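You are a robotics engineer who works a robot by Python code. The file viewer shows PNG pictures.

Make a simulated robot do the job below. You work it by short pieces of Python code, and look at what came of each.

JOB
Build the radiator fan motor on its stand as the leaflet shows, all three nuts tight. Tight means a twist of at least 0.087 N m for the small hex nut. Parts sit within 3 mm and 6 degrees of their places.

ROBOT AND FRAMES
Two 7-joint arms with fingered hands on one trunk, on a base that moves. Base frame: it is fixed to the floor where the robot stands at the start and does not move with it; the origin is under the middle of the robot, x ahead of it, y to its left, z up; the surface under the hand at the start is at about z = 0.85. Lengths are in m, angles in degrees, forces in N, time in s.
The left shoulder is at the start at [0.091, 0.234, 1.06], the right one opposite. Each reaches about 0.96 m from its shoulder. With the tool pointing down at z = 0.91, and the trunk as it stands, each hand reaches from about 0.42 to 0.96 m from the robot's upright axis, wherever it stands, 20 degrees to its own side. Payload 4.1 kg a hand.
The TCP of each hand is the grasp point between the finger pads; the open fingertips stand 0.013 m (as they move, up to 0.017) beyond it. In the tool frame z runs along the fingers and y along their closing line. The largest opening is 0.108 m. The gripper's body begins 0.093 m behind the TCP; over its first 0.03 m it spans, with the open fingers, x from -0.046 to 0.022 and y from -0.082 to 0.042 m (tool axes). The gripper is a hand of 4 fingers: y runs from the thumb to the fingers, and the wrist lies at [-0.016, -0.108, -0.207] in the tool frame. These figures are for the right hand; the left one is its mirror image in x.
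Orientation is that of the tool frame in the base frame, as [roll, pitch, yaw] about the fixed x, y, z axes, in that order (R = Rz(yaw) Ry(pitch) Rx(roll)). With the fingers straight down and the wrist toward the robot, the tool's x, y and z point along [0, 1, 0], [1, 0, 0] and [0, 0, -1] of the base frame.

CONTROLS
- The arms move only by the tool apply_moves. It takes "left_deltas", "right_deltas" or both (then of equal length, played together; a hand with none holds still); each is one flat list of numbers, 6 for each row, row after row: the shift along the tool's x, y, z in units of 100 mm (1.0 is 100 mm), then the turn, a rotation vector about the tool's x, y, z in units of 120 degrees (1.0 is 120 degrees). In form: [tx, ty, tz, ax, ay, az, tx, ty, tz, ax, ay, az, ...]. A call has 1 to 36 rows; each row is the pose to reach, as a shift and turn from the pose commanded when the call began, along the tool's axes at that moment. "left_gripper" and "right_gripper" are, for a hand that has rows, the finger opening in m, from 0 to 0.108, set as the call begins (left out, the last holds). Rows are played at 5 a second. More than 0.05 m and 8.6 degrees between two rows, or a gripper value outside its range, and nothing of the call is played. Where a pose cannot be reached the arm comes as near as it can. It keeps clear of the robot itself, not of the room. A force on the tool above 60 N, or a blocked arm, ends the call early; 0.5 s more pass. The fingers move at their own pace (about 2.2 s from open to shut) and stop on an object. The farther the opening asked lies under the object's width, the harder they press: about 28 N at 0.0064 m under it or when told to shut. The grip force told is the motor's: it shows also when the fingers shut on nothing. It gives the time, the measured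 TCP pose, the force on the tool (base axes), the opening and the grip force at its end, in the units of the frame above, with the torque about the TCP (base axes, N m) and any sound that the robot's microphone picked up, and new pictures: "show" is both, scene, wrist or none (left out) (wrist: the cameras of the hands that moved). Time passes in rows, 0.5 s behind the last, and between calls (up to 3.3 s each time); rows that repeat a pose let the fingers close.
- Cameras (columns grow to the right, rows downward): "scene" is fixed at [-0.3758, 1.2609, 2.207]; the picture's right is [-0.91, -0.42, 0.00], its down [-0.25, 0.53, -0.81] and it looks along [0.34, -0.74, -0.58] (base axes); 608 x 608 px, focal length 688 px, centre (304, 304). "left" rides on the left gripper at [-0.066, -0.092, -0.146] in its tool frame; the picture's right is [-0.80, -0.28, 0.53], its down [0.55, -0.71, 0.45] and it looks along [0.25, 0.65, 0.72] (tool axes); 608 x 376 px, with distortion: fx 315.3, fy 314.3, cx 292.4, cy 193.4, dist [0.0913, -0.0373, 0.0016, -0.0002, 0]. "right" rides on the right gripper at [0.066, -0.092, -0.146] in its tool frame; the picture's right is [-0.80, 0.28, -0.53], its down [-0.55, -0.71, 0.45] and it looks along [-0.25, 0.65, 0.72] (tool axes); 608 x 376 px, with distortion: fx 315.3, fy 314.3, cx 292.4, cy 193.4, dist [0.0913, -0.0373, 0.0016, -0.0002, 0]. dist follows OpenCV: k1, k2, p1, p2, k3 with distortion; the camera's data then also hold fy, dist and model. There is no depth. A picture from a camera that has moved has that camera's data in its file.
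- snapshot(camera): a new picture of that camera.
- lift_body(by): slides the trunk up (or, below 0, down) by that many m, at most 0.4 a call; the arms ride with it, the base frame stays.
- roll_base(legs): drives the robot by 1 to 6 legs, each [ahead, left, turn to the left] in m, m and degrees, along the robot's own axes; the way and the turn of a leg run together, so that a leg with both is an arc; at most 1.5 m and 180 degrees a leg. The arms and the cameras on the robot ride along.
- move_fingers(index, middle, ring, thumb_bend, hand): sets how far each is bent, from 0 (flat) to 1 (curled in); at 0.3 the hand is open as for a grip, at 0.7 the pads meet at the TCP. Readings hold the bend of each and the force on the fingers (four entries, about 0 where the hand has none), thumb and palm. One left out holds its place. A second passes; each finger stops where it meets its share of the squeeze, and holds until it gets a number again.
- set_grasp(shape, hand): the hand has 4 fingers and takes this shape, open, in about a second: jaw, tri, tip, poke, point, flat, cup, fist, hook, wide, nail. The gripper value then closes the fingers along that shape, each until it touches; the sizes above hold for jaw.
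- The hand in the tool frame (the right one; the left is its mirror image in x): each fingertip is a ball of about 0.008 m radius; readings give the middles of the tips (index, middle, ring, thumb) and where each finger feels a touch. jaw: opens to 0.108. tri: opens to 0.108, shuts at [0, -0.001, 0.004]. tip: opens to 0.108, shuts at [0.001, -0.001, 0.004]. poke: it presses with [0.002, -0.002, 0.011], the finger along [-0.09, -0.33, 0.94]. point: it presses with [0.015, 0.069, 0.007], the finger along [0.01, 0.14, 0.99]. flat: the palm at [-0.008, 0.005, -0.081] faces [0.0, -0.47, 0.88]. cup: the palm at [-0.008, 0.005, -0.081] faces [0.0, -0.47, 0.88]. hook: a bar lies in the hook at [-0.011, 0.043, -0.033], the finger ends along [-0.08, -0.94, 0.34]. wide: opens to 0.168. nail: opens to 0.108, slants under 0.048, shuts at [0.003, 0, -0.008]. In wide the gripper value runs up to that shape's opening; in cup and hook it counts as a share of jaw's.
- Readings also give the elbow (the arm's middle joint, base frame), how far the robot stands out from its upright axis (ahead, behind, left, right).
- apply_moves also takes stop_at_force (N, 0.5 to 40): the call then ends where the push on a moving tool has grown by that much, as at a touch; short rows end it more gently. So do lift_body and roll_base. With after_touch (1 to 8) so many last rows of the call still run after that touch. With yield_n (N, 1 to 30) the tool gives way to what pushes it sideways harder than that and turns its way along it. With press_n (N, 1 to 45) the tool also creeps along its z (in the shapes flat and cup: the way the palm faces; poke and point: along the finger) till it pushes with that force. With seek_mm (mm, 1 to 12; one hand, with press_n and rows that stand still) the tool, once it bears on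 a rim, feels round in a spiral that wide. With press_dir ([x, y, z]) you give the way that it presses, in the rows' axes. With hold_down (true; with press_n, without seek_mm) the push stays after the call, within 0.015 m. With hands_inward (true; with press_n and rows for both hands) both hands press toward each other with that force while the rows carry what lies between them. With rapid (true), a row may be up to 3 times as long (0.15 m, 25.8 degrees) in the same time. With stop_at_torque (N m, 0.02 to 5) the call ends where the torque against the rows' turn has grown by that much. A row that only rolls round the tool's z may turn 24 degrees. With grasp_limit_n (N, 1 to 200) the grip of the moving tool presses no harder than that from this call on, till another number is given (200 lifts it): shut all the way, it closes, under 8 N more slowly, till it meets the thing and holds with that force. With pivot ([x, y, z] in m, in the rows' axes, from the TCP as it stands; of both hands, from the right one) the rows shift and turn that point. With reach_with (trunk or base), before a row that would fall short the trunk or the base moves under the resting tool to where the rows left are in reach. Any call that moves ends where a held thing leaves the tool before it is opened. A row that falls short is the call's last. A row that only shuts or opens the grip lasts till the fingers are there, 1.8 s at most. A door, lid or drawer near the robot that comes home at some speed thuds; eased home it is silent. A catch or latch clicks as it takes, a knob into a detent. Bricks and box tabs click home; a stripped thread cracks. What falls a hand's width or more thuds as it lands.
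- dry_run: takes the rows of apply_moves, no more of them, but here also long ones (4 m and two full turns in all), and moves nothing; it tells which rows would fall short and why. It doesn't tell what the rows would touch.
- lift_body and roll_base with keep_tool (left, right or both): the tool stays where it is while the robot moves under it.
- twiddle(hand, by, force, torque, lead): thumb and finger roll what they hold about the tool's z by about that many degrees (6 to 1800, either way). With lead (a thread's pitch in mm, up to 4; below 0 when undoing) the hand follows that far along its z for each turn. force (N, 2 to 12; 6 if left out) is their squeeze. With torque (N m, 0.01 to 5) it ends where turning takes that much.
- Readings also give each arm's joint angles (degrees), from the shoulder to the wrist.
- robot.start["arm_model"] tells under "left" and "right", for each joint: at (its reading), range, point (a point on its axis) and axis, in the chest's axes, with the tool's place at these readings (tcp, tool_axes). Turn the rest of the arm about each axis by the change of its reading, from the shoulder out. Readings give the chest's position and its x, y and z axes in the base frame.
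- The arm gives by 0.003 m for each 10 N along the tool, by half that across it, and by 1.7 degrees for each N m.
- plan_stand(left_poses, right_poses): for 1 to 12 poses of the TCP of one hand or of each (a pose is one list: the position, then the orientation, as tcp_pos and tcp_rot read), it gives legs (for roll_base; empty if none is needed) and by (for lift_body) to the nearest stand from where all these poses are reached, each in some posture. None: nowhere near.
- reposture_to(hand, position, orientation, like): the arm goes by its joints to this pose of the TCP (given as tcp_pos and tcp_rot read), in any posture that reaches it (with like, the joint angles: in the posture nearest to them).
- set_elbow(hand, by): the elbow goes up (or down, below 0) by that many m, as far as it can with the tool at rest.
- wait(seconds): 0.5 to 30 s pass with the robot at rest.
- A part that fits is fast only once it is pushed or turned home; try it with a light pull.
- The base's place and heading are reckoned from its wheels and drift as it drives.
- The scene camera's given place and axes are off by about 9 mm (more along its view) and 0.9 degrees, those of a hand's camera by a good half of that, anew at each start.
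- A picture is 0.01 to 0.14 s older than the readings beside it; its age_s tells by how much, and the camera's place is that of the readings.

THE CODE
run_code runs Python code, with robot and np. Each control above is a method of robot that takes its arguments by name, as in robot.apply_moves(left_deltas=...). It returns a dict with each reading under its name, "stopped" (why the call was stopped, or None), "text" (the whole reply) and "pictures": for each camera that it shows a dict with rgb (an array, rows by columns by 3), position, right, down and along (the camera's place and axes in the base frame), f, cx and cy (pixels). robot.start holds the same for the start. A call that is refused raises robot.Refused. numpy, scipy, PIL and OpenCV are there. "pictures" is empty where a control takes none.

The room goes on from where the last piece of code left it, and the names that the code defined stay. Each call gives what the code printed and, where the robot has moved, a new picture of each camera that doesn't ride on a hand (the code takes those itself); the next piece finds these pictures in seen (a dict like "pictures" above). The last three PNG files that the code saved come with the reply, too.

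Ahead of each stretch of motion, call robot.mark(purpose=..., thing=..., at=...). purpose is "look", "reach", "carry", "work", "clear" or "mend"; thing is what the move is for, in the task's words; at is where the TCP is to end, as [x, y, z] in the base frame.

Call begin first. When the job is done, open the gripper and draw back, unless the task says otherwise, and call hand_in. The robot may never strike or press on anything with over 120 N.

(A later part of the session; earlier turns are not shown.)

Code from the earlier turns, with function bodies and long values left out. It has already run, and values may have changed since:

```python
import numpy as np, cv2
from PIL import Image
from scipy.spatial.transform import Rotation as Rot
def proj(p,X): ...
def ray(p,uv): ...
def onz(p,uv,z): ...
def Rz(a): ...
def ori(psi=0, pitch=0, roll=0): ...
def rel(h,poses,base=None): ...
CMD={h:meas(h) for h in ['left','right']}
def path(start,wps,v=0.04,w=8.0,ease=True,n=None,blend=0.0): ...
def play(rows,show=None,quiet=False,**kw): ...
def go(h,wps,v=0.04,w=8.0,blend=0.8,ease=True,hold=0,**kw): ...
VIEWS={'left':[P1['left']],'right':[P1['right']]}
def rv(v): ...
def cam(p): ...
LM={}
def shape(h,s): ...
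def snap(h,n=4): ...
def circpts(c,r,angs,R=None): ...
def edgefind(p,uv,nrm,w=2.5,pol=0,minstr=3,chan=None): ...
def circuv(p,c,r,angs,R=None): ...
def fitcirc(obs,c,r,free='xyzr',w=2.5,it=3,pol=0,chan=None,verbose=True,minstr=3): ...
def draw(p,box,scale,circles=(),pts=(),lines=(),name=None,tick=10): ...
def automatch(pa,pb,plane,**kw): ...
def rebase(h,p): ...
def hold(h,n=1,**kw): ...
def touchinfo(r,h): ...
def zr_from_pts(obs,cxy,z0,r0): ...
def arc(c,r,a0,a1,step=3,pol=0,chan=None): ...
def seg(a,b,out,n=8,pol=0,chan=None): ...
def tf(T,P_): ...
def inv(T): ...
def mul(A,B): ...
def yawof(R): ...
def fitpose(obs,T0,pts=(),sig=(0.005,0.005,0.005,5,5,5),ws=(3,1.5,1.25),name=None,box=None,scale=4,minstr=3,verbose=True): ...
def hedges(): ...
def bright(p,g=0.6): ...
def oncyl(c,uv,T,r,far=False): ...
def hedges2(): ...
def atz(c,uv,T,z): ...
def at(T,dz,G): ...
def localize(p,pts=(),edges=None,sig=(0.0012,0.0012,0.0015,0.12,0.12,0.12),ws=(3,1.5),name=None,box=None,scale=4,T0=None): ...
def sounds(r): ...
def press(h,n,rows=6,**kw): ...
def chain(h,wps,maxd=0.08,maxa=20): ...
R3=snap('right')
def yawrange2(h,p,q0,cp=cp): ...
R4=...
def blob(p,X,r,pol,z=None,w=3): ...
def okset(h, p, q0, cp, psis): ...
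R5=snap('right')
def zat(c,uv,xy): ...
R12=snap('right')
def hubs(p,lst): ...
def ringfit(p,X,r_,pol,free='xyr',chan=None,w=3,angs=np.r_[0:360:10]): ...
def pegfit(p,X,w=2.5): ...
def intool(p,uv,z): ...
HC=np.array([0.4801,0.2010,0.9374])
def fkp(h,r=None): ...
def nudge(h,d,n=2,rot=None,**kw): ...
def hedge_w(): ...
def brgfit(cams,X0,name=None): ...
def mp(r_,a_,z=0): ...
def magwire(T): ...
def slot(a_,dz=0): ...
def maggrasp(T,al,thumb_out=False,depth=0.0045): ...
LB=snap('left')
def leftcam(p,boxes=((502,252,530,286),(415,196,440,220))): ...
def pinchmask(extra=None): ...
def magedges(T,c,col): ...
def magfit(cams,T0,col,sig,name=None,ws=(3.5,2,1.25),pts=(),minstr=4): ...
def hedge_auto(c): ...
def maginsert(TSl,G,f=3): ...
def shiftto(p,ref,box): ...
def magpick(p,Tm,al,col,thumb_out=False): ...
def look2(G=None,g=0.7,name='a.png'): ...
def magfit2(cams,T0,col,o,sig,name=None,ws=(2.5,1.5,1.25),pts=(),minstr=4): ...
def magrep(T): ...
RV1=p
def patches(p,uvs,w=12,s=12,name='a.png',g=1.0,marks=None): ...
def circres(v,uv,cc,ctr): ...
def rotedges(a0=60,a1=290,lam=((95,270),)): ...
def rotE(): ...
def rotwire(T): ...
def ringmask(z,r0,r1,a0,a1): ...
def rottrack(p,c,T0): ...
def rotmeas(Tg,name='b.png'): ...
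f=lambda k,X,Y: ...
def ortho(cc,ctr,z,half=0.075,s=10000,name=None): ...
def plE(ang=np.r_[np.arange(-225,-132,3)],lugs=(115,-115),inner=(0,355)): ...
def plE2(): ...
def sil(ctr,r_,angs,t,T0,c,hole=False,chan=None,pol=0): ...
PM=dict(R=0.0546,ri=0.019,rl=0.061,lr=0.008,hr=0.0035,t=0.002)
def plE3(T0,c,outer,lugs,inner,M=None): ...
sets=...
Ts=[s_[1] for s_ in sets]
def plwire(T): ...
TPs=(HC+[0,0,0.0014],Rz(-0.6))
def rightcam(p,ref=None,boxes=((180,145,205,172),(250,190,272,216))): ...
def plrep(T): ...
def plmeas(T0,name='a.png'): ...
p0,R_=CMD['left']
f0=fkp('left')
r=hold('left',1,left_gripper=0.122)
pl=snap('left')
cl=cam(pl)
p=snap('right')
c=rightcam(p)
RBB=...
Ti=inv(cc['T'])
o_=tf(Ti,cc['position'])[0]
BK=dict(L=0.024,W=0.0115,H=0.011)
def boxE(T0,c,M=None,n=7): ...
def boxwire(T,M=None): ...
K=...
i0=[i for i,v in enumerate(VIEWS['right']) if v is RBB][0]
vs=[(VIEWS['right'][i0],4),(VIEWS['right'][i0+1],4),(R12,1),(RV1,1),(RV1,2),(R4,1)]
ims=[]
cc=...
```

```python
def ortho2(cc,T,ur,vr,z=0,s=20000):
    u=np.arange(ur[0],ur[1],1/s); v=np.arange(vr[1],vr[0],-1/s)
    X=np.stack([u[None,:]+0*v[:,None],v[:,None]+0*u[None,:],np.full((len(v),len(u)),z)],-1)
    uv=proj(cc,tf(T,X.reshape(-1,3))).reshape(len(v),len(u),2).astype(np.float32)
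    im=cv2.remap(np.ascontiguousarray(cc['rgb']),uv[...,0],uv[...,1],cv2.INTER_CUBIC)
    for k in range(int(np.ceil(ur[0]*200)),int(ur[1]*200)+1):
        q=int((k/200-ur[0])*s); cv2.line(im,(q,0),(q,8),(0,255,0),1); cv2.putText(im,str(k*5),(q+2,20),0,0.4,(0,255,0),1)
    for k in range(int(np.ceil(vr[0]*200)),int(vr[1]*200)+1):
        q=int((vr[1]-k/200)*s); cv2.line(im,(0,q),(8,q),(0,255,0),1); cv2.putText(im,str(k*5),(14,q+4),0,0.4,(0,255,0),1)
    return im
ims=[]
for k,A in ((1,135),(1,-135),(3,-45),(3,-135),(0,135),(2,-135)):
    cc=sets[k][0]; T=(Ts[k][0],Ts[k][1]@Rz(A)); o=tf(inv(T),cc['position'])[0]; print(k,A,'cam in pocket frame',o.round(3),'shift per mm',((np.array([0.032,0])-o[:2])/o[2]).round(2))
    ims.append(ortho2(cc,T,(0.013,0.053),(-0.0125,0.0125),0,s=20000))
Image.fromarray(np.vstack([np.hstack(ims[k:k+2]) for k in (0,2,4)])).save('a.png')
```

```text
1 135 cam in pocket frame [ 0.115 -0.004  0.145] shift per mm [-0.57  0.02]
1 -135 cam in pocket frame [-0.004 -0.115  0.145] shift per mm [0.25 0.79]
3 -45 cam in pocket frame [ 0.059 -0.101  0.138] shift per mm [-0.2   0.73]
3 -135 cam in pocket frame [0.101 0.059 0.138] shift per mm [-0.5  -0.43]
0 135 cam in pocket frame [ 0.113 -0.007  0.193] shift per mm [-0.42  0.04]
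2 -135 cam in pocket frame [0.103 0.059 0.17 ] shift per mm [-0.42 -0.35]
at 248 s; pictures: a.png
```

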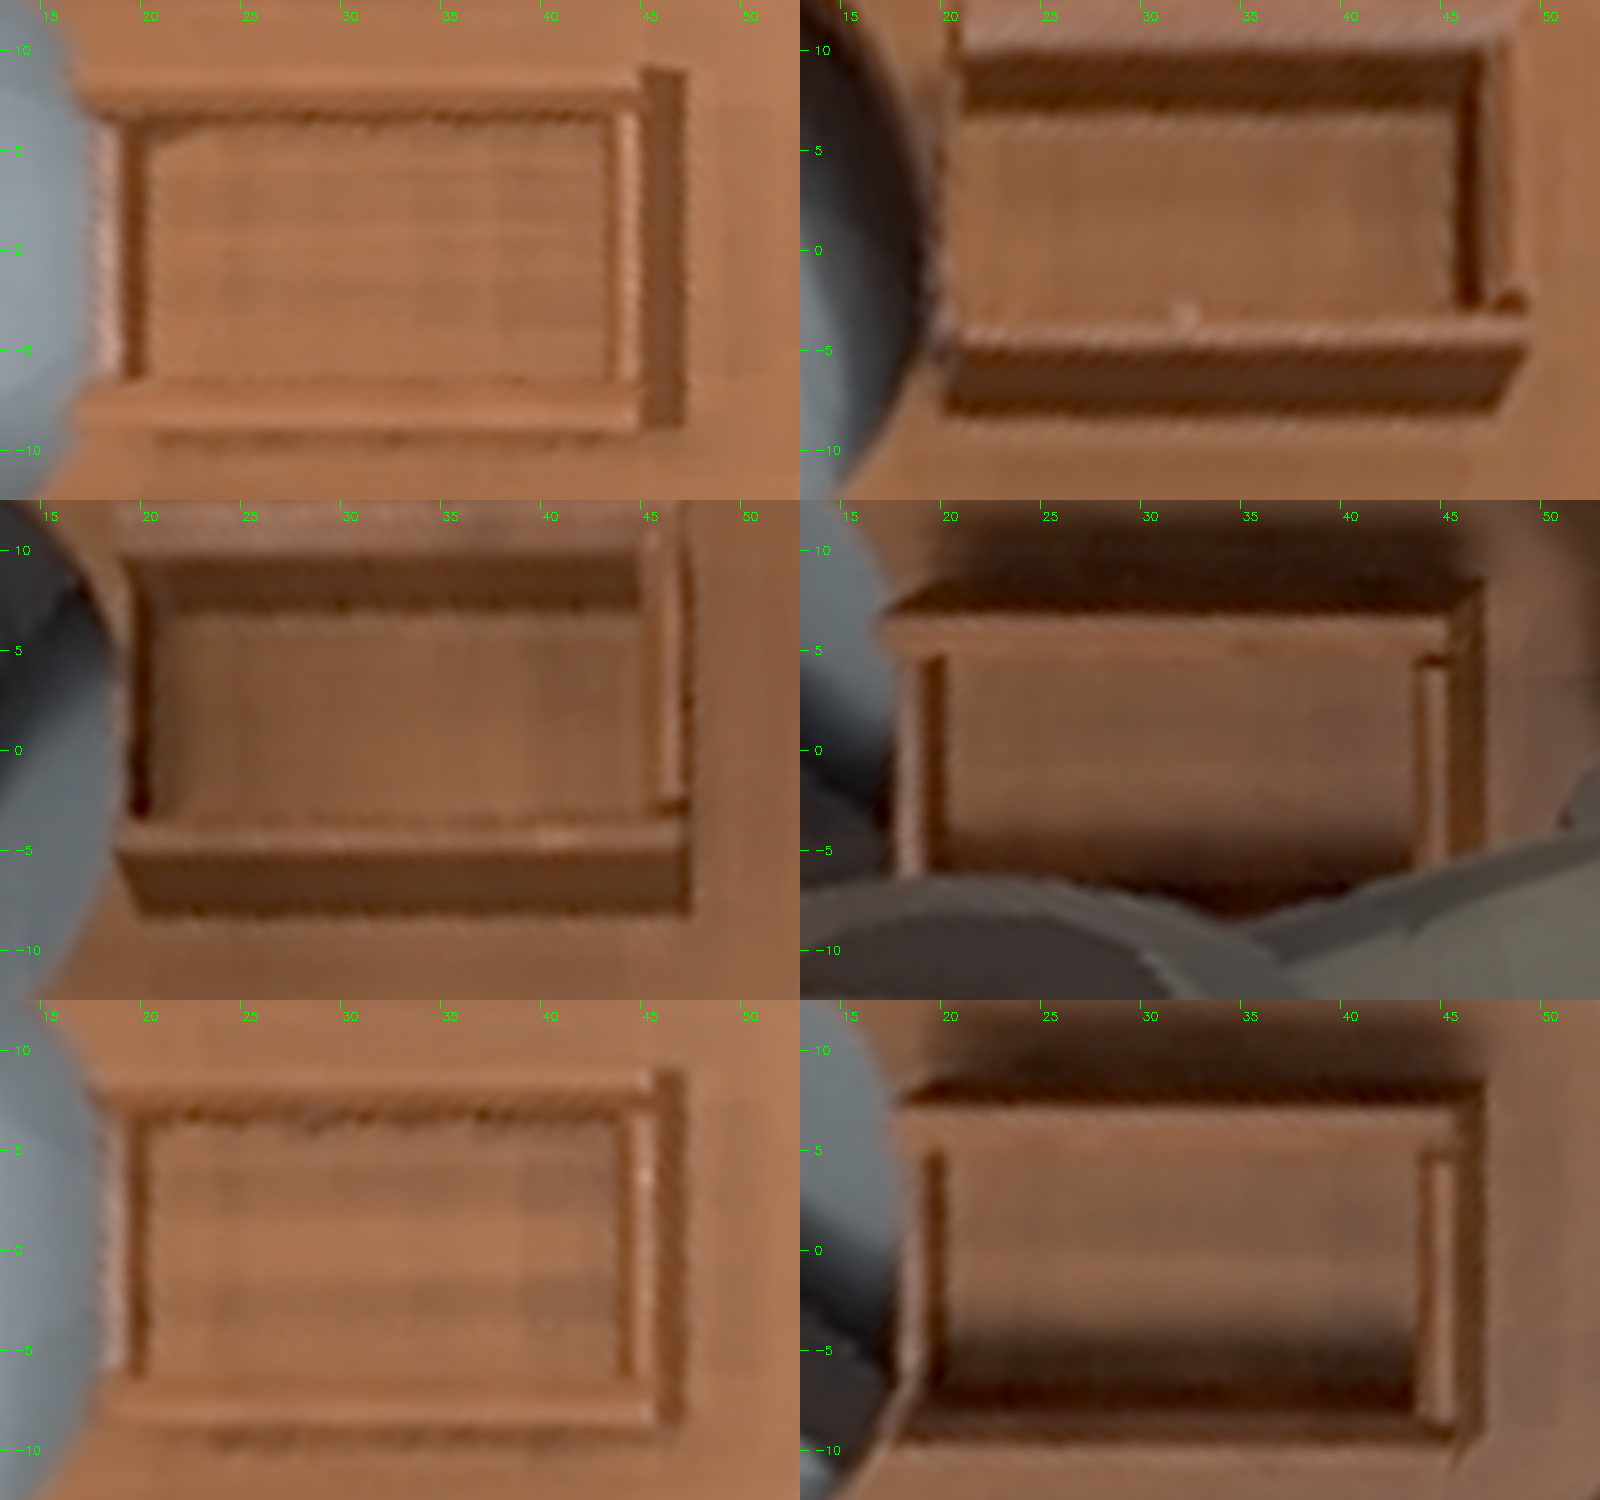

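```python
BK.update(L=0.024,W=0.0118,H=0.0115)
K={1:(np.array([0.441,-0.0909,0.8676]),Rz(22.3)),2:(np.array([0.4937,-0.150,0.8676]),Rz(6)),3:(np.array([0.5252,-0.1815,0.8676]),Rz(0)),4:(np.array([0.5396,-0.1448,0.8676]),Rz(22.7))}
def kgrasp(T,side=1,du=0.0,h=0.0092):
    Rr=ori(yawof(T[1])+90*side,2.5); P_=tf(T,np.array([du,0,h-BK['H']]))[0]
    return P_-Rr@np.array([0.0008,0.0,0.0037]),Rr
def pocket(A,dz=0): 
    R=Rz(A-0.6); return (HC+R@np.array([0.033,0,0])+[0,0,0.002+BK['H']+dz],R)
P,Rr=kgrasp(K[4]); print(P.round(4))
pl0_,Rl0=CMD['left']; TLB=LB['cmd']; print(TLB[0],yawof(TLB[1]))
Lw=[(pl0_+[0,0,0.02],Rl0),(pl0_+[0.002,0.002,0.055],ori(37,2,-8)),(np.array([0.485,0.26,1.05]),ori(15)),TLB]
Ll=path(CMD['left'],Lw,0.03,7,blend=0.6)
Rw=[(np.array([0.535,-0.10,0.99]),ori(105)),(P+[0,0,0.06],Rr),(P+[0,0,0.042],Rr)]
Rs_=path(CMD['right'],Rw,0.025,7,blend=0.8)+[(P+[0,0,0.037],Rr),(P+[0,0,0.035],Rr)]
n=max(len(Rs_),len(Ll)); Rs_+=[Rs_[-1]]*(n-len(Rs_)); Ll+=[Ll[-1]]*(n-len(Ll)); print(n)
t=robot.dry_run(left_deltas=rel('left',Ll),right_deltas=rel('right',Rs_))['text']; print(t[:300]); assert t.startswith('every row')
r=shape('right','tip')
robot.mark(purpose='reach',thing='carbon brush',at=P.tolist())
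r=play({'right':Rs_,'left':Ll},right_gripper=0.022); touchinfo(r,'right')
p=snap('right'); pl=snap('left'); c=cam(p); cl=cam(pl)
lmk=[LM[k]['X'] for k in ('s0','sL','sR','bFL','bFR','bBL','bBR')]
Image.fromarray(np.vstack([draw(c,(0,0,608,376),2,lines=sum([boxwire(K[k]) for k in K],[]),tick=20),draw(cl,(0,0,608,376),2,pts=lmk,lines=plwire(TPs),tick=20)])).save('a.png')
```

```text
[ 0.5404 -0.1446  0.869 ]
[0.465 0.365 1.085] 73.0
12
every row is in reach
left fingertips at the last pose, as now bent (base frame): [[0.524, 0.338, 1.083], [0.533, 0.356, 1.085], [0.539, 0.373, 1.089], [0.401, 0.393, 1.087]]
right fingertips at the last pose, as now bent (base frame): [[0.519, -0.121, 0.898], [0.536, -0.113, 0.898], [0.568, -0.145,
right tip 0.1055 [[0.0002, 0.0613, 0.0025], [-0.0088, -0.0037, -0.0482], [-0.0278, -0.0079, -0.0601], [-0.0073, -0.06, 0.0022]] [0.3, 0.92, 0.95, 0.31]
t=251.6 stopped=None
 right p=[0.5389, -0.1458, 0.9009] rpy=[177.7, 0.1, -157.5] psi=112.5 F=[0.1, -0.9, 0.5] T=[0.0, -0.01, -0.01] open=0.0226 gf=0.0 elbow=[0.3492, -0.4869, 1.0842] q=[106.1, 56.9, -77.3, 91.8, 145.4, -74.2, -56.2]
 left p=[0.4652, 0.3659, 1.0875] rpy=[-180.0, 0.0, 73.6] psi=-16.4 F=[-0.2, -0.3, 0.1] T=[-0.04, 0.03, 0.0] open=0.1172 gf=0.1 elbow=[0.0899, 0.5008, 1.1048] q=[147.7, 100.7, -105.9, 103.9, 114.6, -83.9, 17.1]
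  left joints allow a turn about the tool's z of: [80.0, -130.0]
  right joints allow a turn about the tool's z of: [240.0, -120.0]
  meas-cmd right [-1.5 -1.2 -3.1] [-0.15 -0.17 -0.2 ]
  meas-cmd left [0.2 0.9 2.5] [0.  0.  0.6]
 tips [[0.0016, 0.0176, 0.0038], [-0.0086, -0.0039, -0.0505], [-0.0278, -0.0079, -0.0601], [-0.0012, -0.0189, 0.0033]] ff [0.1, 0.0, 0.1, 0.0, 0.1, 0.0] bend [0.62, 0.93, 0.95, 0.62]
at 252 s; pictures: scene, a.png
```

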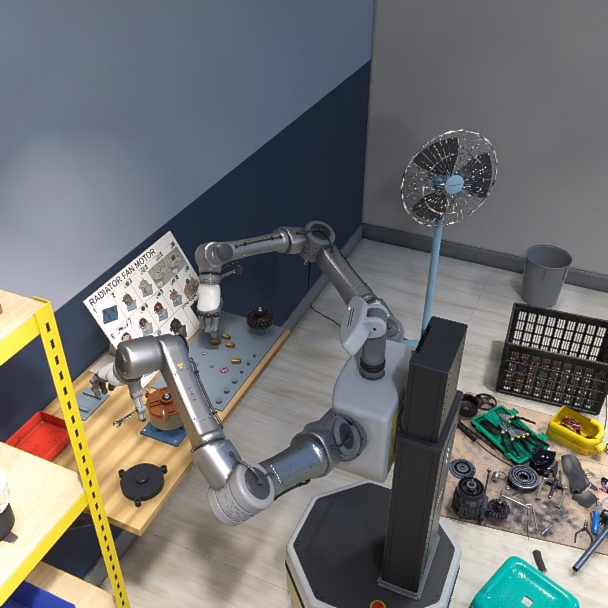

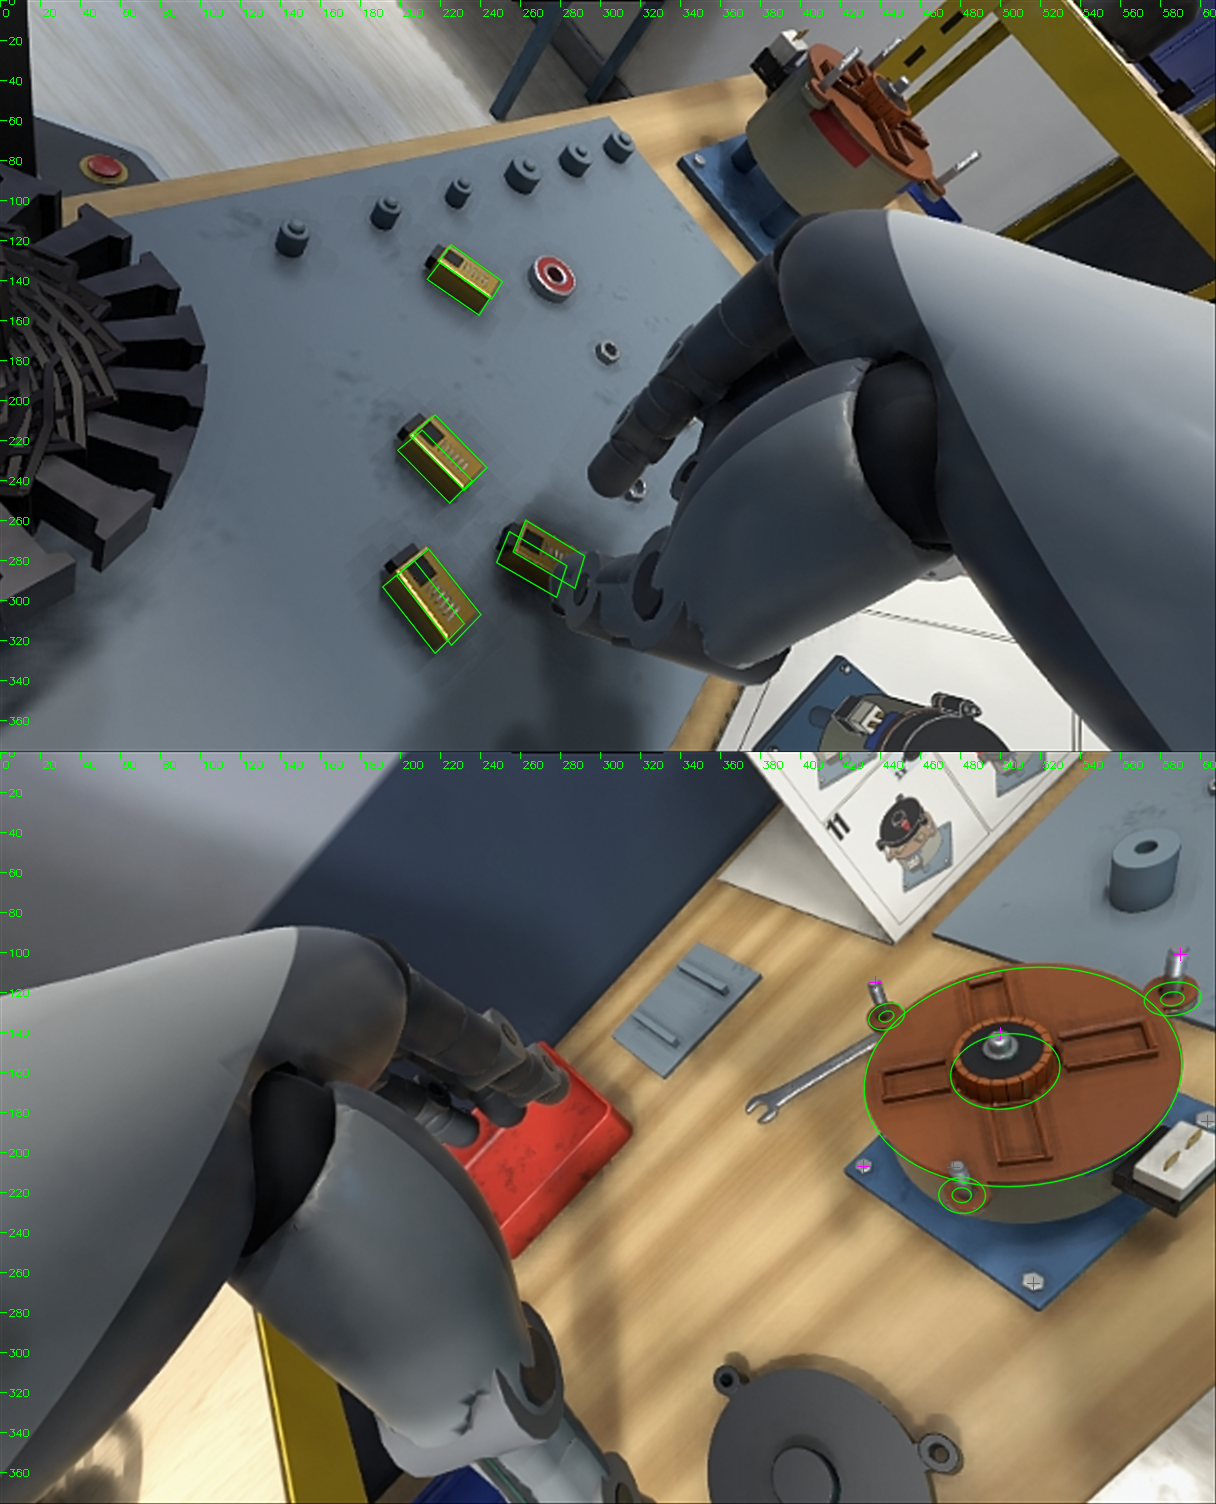

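```python
RK=p; LB1=LB
cl_old=cam(LB1); pts=[]
for k,bx in (('bFL',8),('bBL',6),('bFR',4)):
    u=proj(cl_old,LM[k]['X'])[0]; ui=u.round().astype(int); s_,m_=shiftto(pl,LB1,(ui[0]-bx,ui[1]-bx,min(ui[0]+bx,603),ui[1]+bx)) if k!='bFR' else (None,0); print(k,s_,m_)
    if m_>0.7: pts.append((k,u+s_))
patches(pl,[proj(cl,LM[k]['X'])[0] for k in ('s0','sL','sR','bFR')],name='c.png',g=0.7); print(pts)
ims=[]
for k in (4,2,3,1):
    cb=bright(c,0.6); cb['emask']=pinchmask(); T=fitpose([(cb,boxE(K[k],cb))],K[k],sig=(0.003,0.003,0.0002,0.05,0.05,3),ws=(4,2,1.25)); K[k]=T
    u=proj(c,T[0])[0].round().astype(int); ims.append(draw(cb,(u[0]-30,u[1]-28,u[0]+30,u[1]+32),8,lines=boxwire(T)))
Image.fromarray(np.hstack(ims)).save('a.png')
for A,side in ((-45,1),(45,1),(-135,1),(135,-1),(-135,-1)):
    Pp,Rp=kgrasp(pocket(A),side); psi=(A+90*side+90)%360-90
    via=[(np.array([0.52,-0.1,1.0]),ori(90)),(np.array([0.5,0.1,1.0]),ori((90+psi)/2)),(Pp+[0,0,0.04],Rp),(Pp,Rp),(Pp+[-0.006,0.006,0],Rp)]
    print(A,psi,chain('right',via,0.06,15)[:200])
```

```text
bFL [ 0.49414492 -0.21344137] 0.973919689655304
bBL [ 0.90405035 -0.31367826] 0.97185218334198
bFR None 0
[('bFL', array([516.19642212, 264.35393103])), ('bBL', array([431.3365862, 206.2690174]))]
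pose [ 0.54   -0.1444  0.8676] yaw 22.29 zaxis [-0.  0.] n 9 med px 0.28 sd [0.23 0.25 0.2 ] [0.05 0.05 1.7 ]
pose [ 0.4929 -0.1504  0.8677] yaw 7.54 zaxis [-0. -0.] n 36 med px 0.28 sd [0.08 0.15 0.19] [0.05 0.05 0.77]
pose [ 0.5241 -0.1815  0.8675] yaw -1.29 zaxis [ 0. -0.] n 26 med px 0.18 sd [0.08 0.11 0.2 ] [0.05 0.05 0.68]
pose [ 0.4401 -0.0913  0.8677] yaw 21.70 zaxis [-0. -0.] n 36 med px 0.18 sd [0.12 0.22 0.2 ] [0.05 0.05 0.96]
-45 45 every row is in reach
45 135 right hand would fall short: row 8, 9 (row 8: the arm would meet the robot's body; short by 0.031 m and 6.0 degrees; the last pose is in reach with the trunk moved by 0.1 m; with reach_with the robot 
-135 -45 right hand would fall short: row 11, 12 (row 11: the arm would meet the robot's body; short by 0.019 m and 14.0 degrees; the last pose is in reach with the trunk moved by 0.15 m; with reach_with the r
135 45 every row is in reach
-135 135 every row is in reach
at 252 s; pictures: scene, c.png, a.png
```

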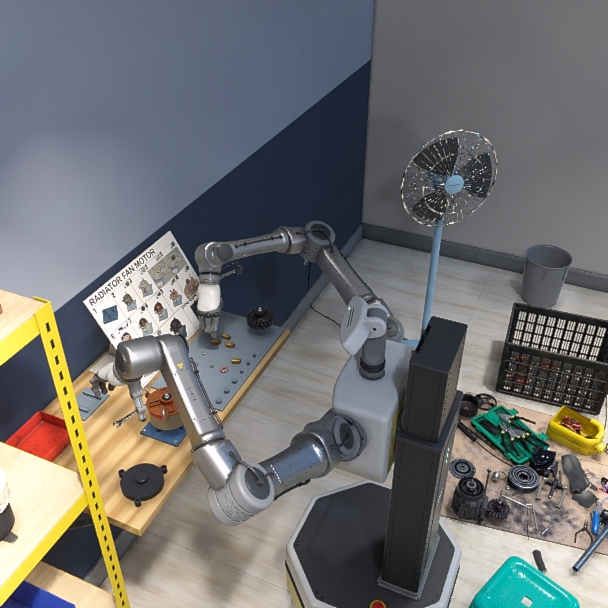

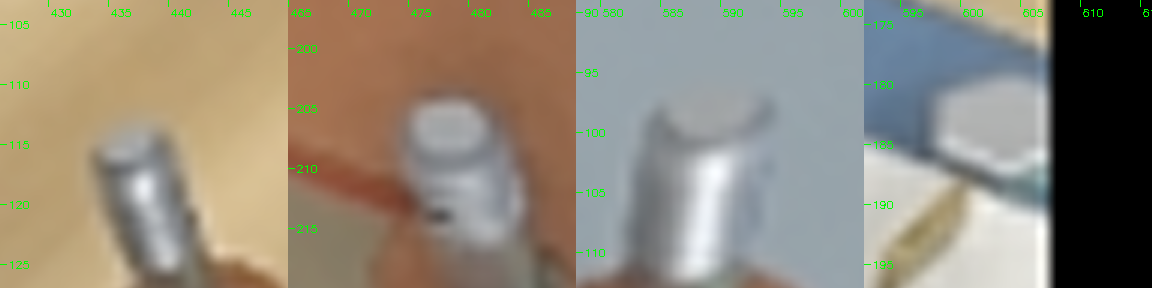

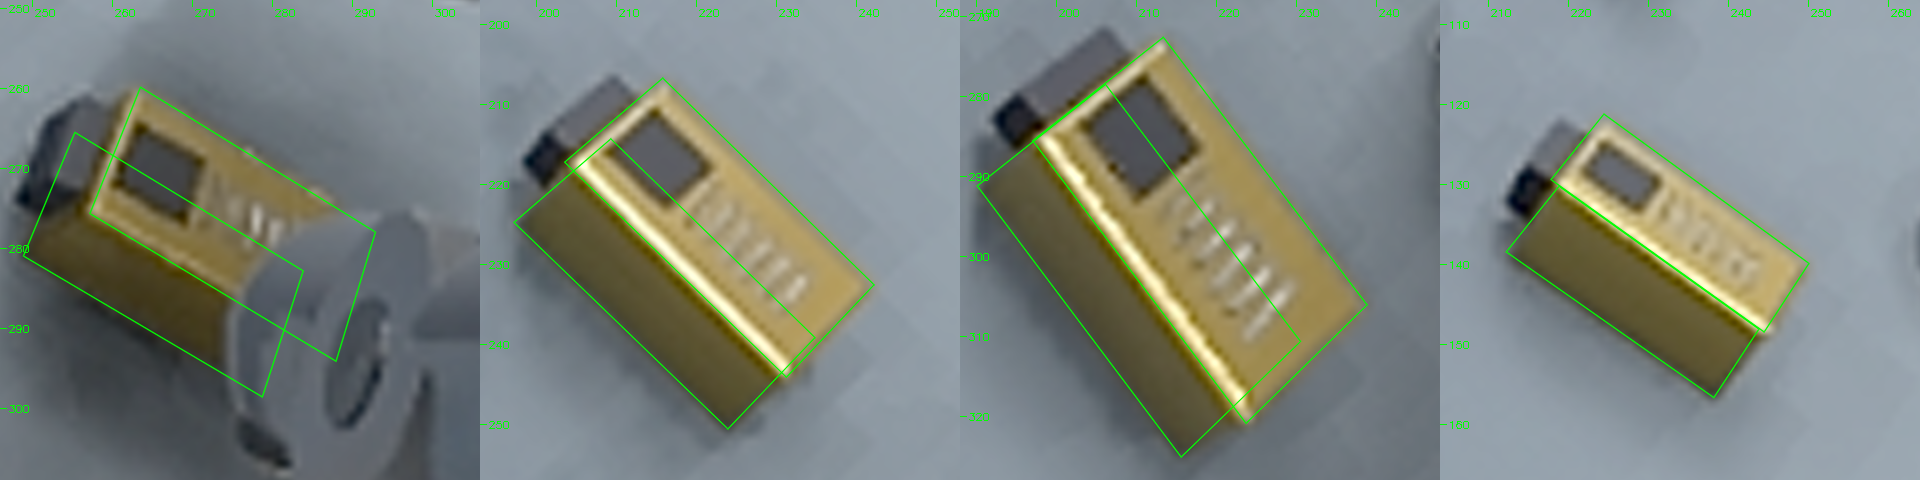

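```python
LB=pl
clB=localize(LB,pts=pts+[('s0',(436.6,115.0)),('sL',(478.3,206.5)),('sR',(589.3,98.3))])
def leftcam(p,boxes=((502,252,530,286),(415,196,436,220))):
    c=dict(cam(LB)); sh=[shiftto(p,LB,b) for b in boxes]; d=np.mean([s for s,m in sh if m>0.7],0); print('left shift',d.round(2),[round(m,2) for s,m in sh])
    c['rgb']=p['rgb']; c['cx']=c['cx']+d[0]; c['cy']=c['cy']+d[1]; return c
ims=[ortho2(bright(c,0.6),K[k],(-0.018,0.015),(-0.009,0.009),0,s=25000) for k in (3,2)]
cc=cam(VIEWS['right'][i0+1]); T=fitpose([(cc,boxE(K[4],cc))],K[4],sig=(0.003,0.003,0.0002,0.05,0.05,3),ws=(4,2,1.25)); ims+=[ortho2(cc,T,(-0.018,0.015),(-0.009,0.009),0,s=25000),ortho2(bright(c,0.6),K[4],(-0.018,0.015),(-0.009,0.009),0,s=25000)]
Image.fromarray(np.vstack([np.hstack(ims[:2]),np.hstack(ims[2:])])).save('a.png')
```

```text
localize d [ 0.8  0.7 -0.6] [ 0.04  0.13 -0.45] res [[0.7, -0.1], [-0.0, 0.2], [0.6, -0.7], [-1.3, -0.3], [0.3, 0.8]]
pose [ 0.5399 -0.1443  0.8676] yaw 23.16 zaxis [-0.  0.] n 25 med px 0.14 sd [0.12 0.08 0.2 ] [0.05 0.05 0.67]
at 252 s; pictures: a.png
```

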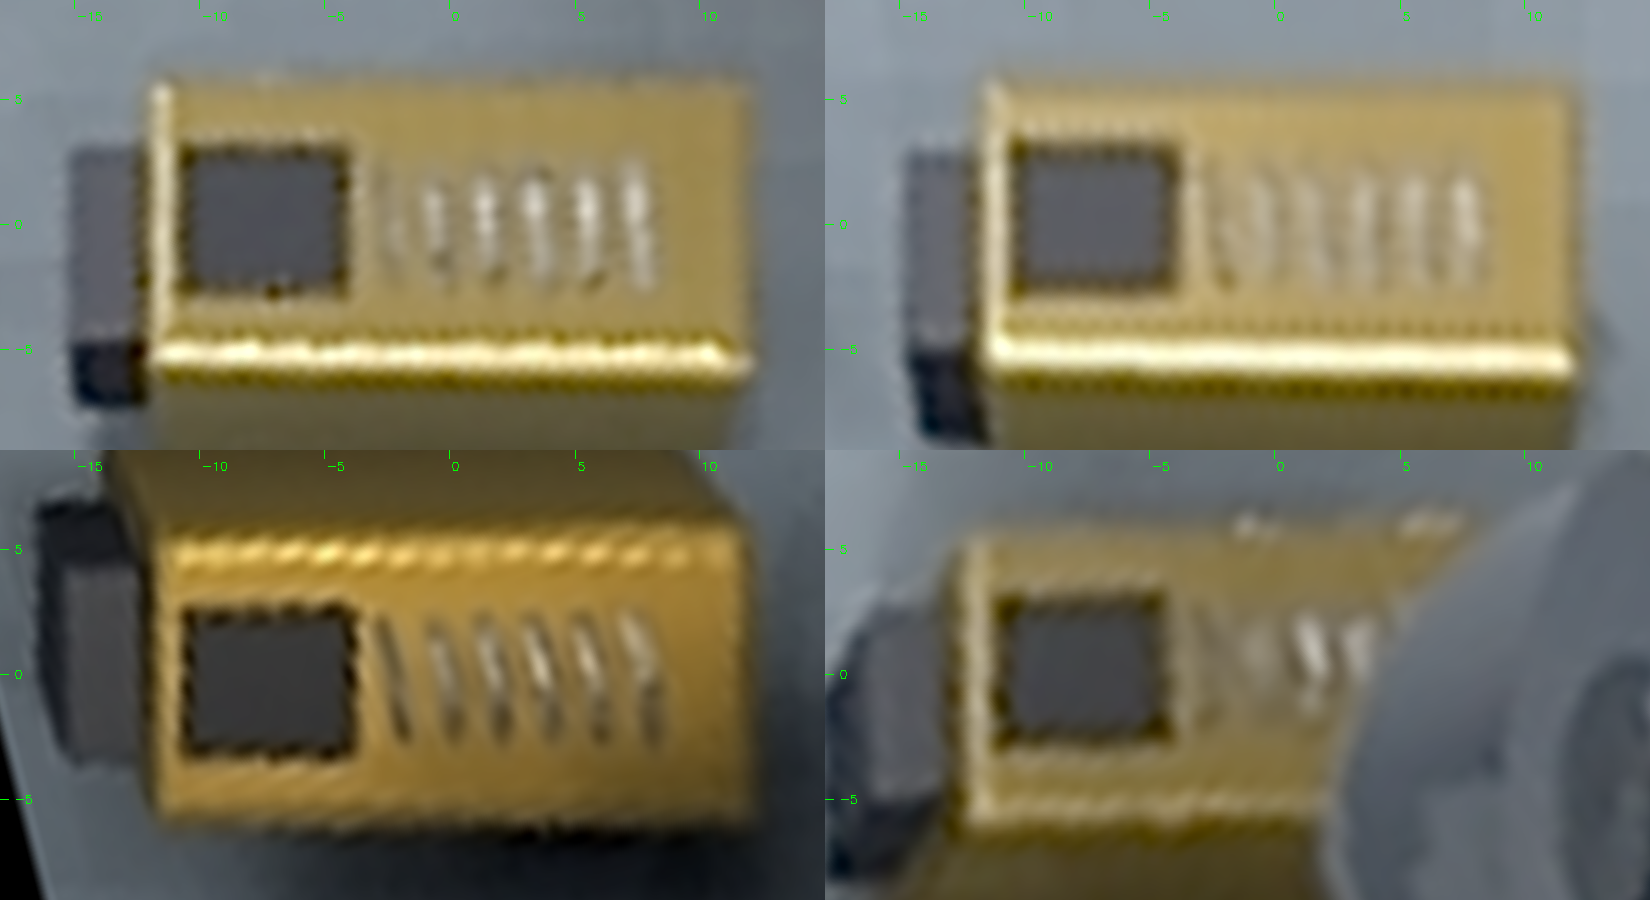

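```python
def reloc(p,ref,feats,w=7,thr=0.8,sig=(0.003,0.003,0.003,0.6,0.6,0.6),cref=None):
    """feats: (u,v,z) of fixed things in the localized view ref"""
    cr=cref or cam(ref); pts=[]
    for u,v,z in feats:
        try: s_,m_=shiftto(p,ref,(u-w,v-w,u+w,v+w))
        except Exception as e: continue
        if m_>thr: pts.append((onz(cr,np.array([[u,v]],float),z)[0],np.array([u,v])+s_))
    print(len(pts),'features'); p.pop('Tfit',None)
    return localize(p,pts=pts,sig=sig,T0=ref.get('Tfit'))
LFE=[(516,264,0.860),(431,207,0.860),(521,277,0.856),(380,178,0.851),(446,94,0.849),(572,48,0.886),(467,91,0.856),(361,62,0.849),(363,315,0.866),(470,352,0.866),(332,161,0.853),(420,37,0.93),(315,189,0.889)]
clB=reloc(LB,LB1,LFE)
clb=bright(clB,0.7)
for k,uv in (('s0',(436.6,115.0)),('sL',(478.3,206.5)),('sR',(589.3,98.3))): print(k,((onz(clB,np.array([uv]),LM[k]['X'][2])[0]-LM[k]['X'])*1000).round(1))
oL=np.r_[np.arange(-95,-15,3),np.arange(15,100,3),np.arange(130,165,3)]
T0=(HC+[0,0,0.002],Rz(0))
E=[sil((0,0,0),PM['R'],oL,PM['t'],T0,clb,chan=(-1,1,0))]+[sil(mp(0.061,a),PM['lr'],np.arange(a-70,a+71,10),0,T0,clb,chan=(-1,1,0)) for a in (0,115,-115)]
TS=fitpose([(clb,E)],T0,sig=(0.001,0.001,0.0005,0.2,0.2,2),ws=(2.5,1.5,1.25)); print((TS[0]-HC)*1000)
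def pkwire(T):
    L=[]
    for A in (45,135,-135,-45):
        R=Rz(A); L.append(tf(T,np.array([(0.0203,0.0086,0.005),(0.0473,0.0086,0.005),(0.0473,-0.0086,0.005),(0.0203,-0.0086,0.005)])@R.T))
    return L
draw(clb,(420,90,608,240),9,lines=plwire(TS)+pkwire(TS),name='a.png');
```

```text
11 features
localize d [-0.7  1.2  1. ] [-0.09  0.02  0.38] res [[-0.0, 0.1], [0.1, -0.1], [0.1, -0.1], [-0.3, 0.0], [-0.1, -0.2], [-0.1, -0.2], [0.1, 0.0], [0.1, -0.0], [-0.1, 0.1], [0.2, 0.3], [-0.0, 0.1]]
s0 [-0.1  1.1  0. ]
sL [-1.5 -0.9  0. ]
sR [ 0.9 -0.9  0. ]
pose [0.4797 0.2003 0.9389] yaw 1.28 zaxis [-0.28  0.12] n 104 med px 0.14 sd [0.12 0.11 0.26] [0.14 0.12 0.09]
[-0.38886613 -0.70432441  1.54878913]
at 252 s; pictures: a.png
```

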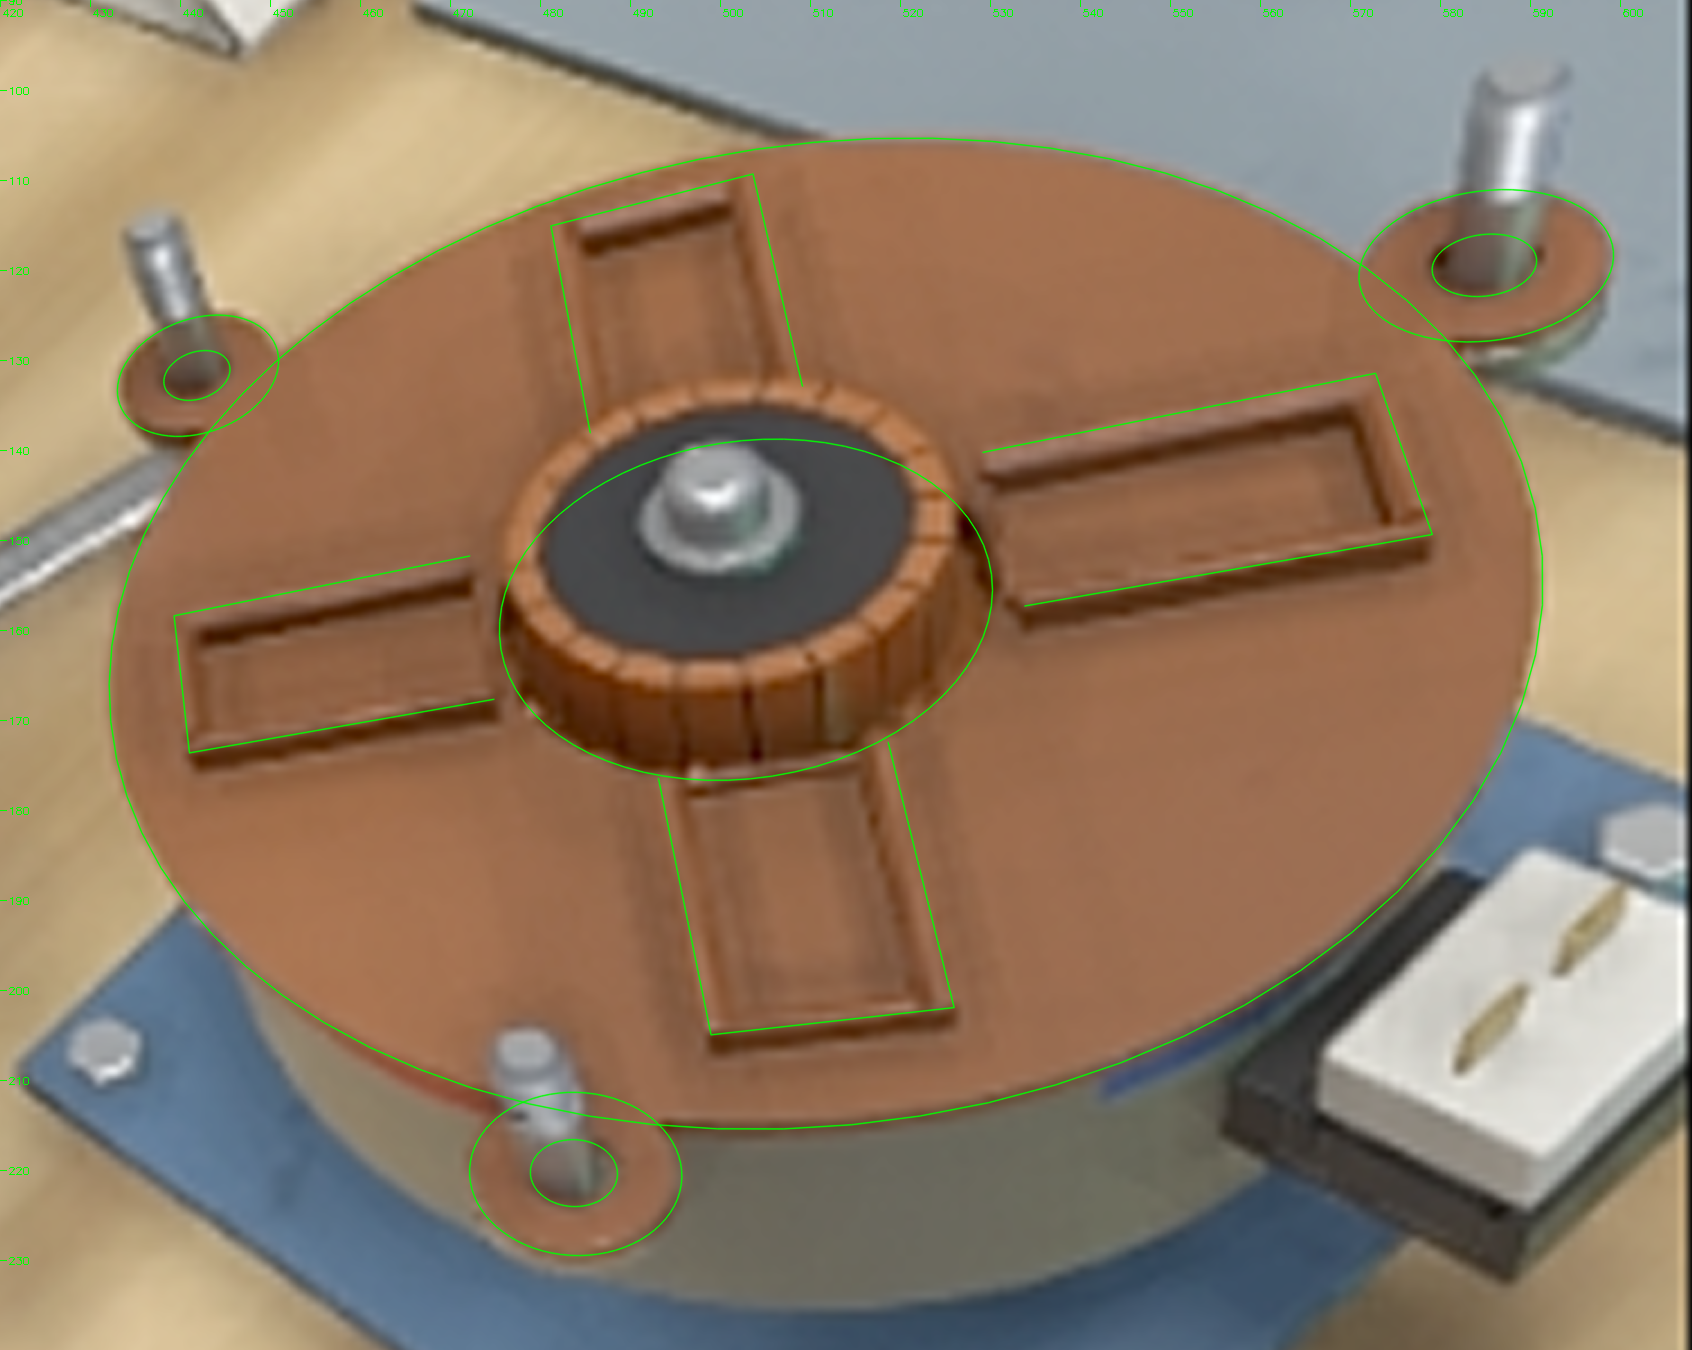

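```python
for k,d in (('s0',(-0.1,1.1)),('sL',(-1.5,-0.9)),('sR',(0.9,-0.9))):
    LM[k]['X0']=LM[k]['X'].copy(); LM[k]['X']=LM[k]['X']+np.r_[d,0]/1000
    kk='l'+k[1]; LM[kk]['X']=LM[kk]['X']+np.r_[d,0]/1000
TS=(TS[0],Rz(1.2))
def pocket(A,dz=0):
    R=TS[1]@Rz(A); return (TS[0]+R@np.array([0.033,0,0])+[0,0,BK['H']+dz],R)
def winE():
    a,b,w=-0.0108,-0.0038,0.00305; ch=(1,0.3,-1); i=0.0009
    return [dict(seg((a+i,w,0),(b-i,w,0),(0,1,0),5),chan=ch),dict(seg((a+i,-w,0),(b-i,-w,0),(0,-1,0),5),chan=ch),dict(seg((a,-w+i,0),(a,w-i,0),(-1,0,0),4),chan=ch),dict(seg((b,-w+i,0),(b,w-i,0),(1,0,0),4),chan=ch)]
def kwire(T):
    a,b,w=-0.0108,-0.0038,0.00305
    return boxwire(T)+[tf(T,np.array([(a,w,0),(b,w,0),(b,-w,0),(a,-w,0),(a,w,0)]))]
def kmask(held=False):
    m=np.full((376,608),255,np.uint8)
    if held: cv2.fillPoly(m,[np.array([(608,140),(450,98),(390,100),(340,160),(305,205),(294,228),(292,240),(304,246),(320,250),(322,262),(296,261),(280,268),(274,282),(277,300),(330,332),(380,352),(540,376),(608,376)])],0)
    else: cv2.fillPoly(m,[np.array([(608,140),(450,98),(390,100),(340,160),(305,205),(292,228),(292,244),(304,251),(320,246),(330,272),(296,273),(280,278),(273,290),(275,308),(330,332),(380,352),(540,376),(608,376)])],0)
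    return m
def kfit(cams,T0,sig,name='a.png',ws=(3,1.5,1.25),pts=(),extra=()):
    T=fitpose([(c_,boxE(T0,c_)+winE()) for c_ in cams],T0,sig=sig,ws=ws,pts=pts,minstr=6)
    ims=[]
    for c_ in cams:
        u=proj(c_,T[0])[0].round().astype(int); ims.append(draw(c_,(u[0]-45,u[1]-40,u[0]+45,u[1]+45),9,lines=kwire(T)+list(extra)))
    if name: Image.fromarray(np.hstack(ims)).save(name)
    return T
def rview(held=False,g=0.6):
    p=snap('right'); c=bright(cam(p),g); c['emask']=kmask(held); return p,c
cb=bright(c,0.6); cb['emask']=kmask()
Tk=kfit([cb],K[4],(0.003,0.003,0.0002,0.05,0.05,1))
def kdown(p,Tk,side,du=0.0):
    T=cam(p)['T']; e=T[0]-CMD['right'][0]; print('track',(e*1000).round(1)); CMD['right']=(CMD['right'][0]+0.7*e,CMD['right'][1])
    P,Rr=kgrasp(Tk,side,du); print(P.round(4))
    r=go('right',[(P+[0,0,0.012],Rr),(P+[0,0,0.003],Rr),(P,Rr)],v=0.009,stop_at_force=4)
    p,c=rview(); T=kfit([c],Tk,(0.002,0.002,0.0005,0.05,0.05,0.7))
    P2,_=kgrasp(T,side,du); e=P2-c['T'][0]; print('err',(e*1000).round(1),'tool',(c['T'][1].T@e*1000).round(1)); return p,c,T,e
p,c,Tk,e=kdown(RK,Tk,1)
```

```text
pose [ 0.5399 -0.1443  0.8676] yaw 22.63 zaxis [-0.  0.] n 32 med px 0.32 sd [0.12 0.16 0.2 ] [0.05 0.05 0.62]
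track [-1.4 -0.7 -3. ]
[ 0.5407 -0.1441  0.869 ]
  CMD reset to measured
t=253.8 stopped=stopped in row 5 (right hand): the force on the tool changed by as much as was asked; the commanded pose now lies on the row's line, as far along as the tool got
 right p=[0.5403, -0.1446, 0.8706] rpy=[177.8, 0.1, -157.5] psi=112.5 F=[0.8, 1.1, 0.4] T=[0.0, 0.01, -0.02] open=0.0227 gf=0.0 elbow=[0.3551, -0.4872, 1.0713] q=[104.2, 56.7, -78.6, 93.8, 144.0, -71.2, -57.2]
  right joints allow a turn about the tool's z of: [240.0, -130.0]
  stopped in row 5 (right hand): the force on the tool changed by as much as was asked; the commanded pose now lies on the row's line, as far along as the tool got
  meas-cmd right [0. 0. 0.] [0. 0. 0.]
pose [ 0.5395 -0.1445  0.8672] yaw 22.67 zaxis [-0.  0.] n 34 med px 0.40 sd [0.13 0.37 0.44] [0.05 0.05 0.56]
err [-0.1 -0.2 -1.8] tool [ 0.2 -0.2  1.8]
at 254 s; pictures: scene, a.png
```

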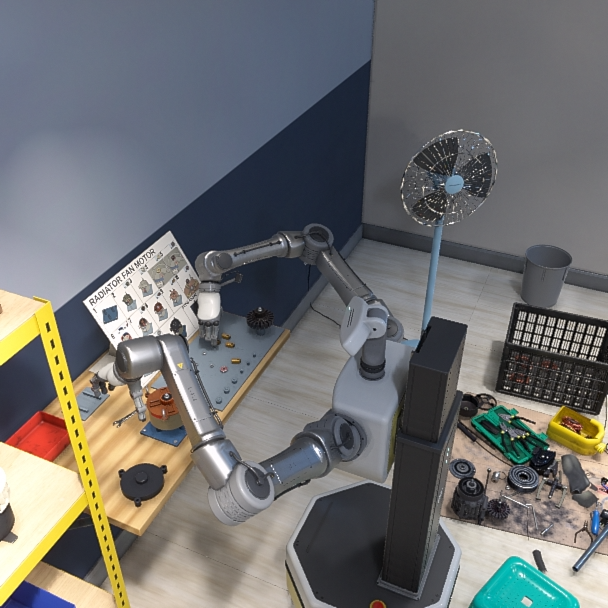

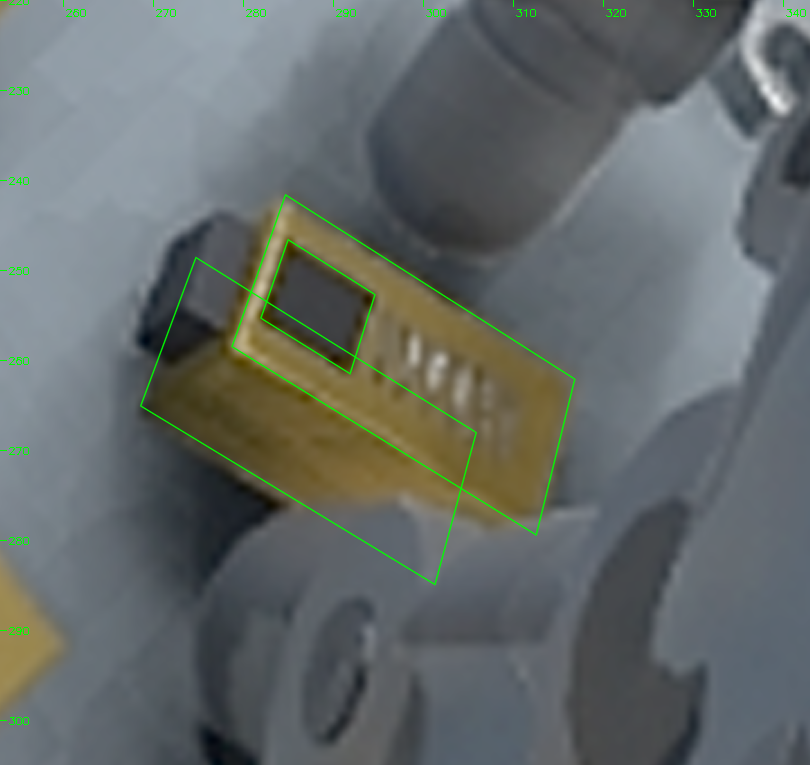

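```python
p0,R_=CMD['right']
r=play({'right':[(p0+[0,0,-0.0014],R_)]*3},right_gripper=0.0,grasp_limit_n=9); touchinfo(r,'right')
p,c=rview(True); Tk2=kfit([c],Tk,(0.002,0.002,0.0005,3,3,3))
G=mul(inv(c['T']),Tk2); print(G[0].round(4),Rot.from_matrix(G[1]).as_euler('xyz',degrees=True).round(1))
```

```text
t=254.9 stopped=None
 right p=[0.5403, -0.1452, 0.869] rpy=[177.9, 0.3, -157.6] psi=112.4 F=[1.1, -1.9, 4.0] T=[-0.09, -0.02, 0.0] open=0.0041 gf=6.5 elbow=[0.3551, -0.4872, 1.0713] q=[104.2, 56.7, -78.6, 93.7, 143.9, -71.3, -57.2]
  left_mean force: [-0.33, 0.03, 0.33]
  right_mean force: [0.9, -1.86, 4.78]
  right_touch: [[0.0015, 0.006, 0.0049], None, None, [0.0024, -0.0135, 0.0111]]
  right joints allow a turn about the tool's z of: [240.0, -130.0]
  meas-cmd right [ 0.  -0.6 -0.2] [-0.02 -0.22 -0.1 ]
 tips [[0.0017, 0.0121, 0.0047], [-0.0086, -0.0039, -0.0505], [-0.0278, -0.0079, -0.0601], [-0.0002, -0.0133, 0.0038]] ff [1.8, 0.1, 0.0, 0.0, 5.9, 0.0] bend [0.65, 0.93, 0.95, 0.68]
pose [ 0.5397 -0.1456  0.8669] yaw 20.80 zaxis [-1.49  2.81] n 27 med px 0.27 sd [0.14 0.41 0.47] [1.23 1.63 1.34]
[ 0.0013 -0.0004  0.0027] [ 1.747e+02  1.000e-01 -1.784e+02]
at 255 s; pictures: scene, a.png
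```

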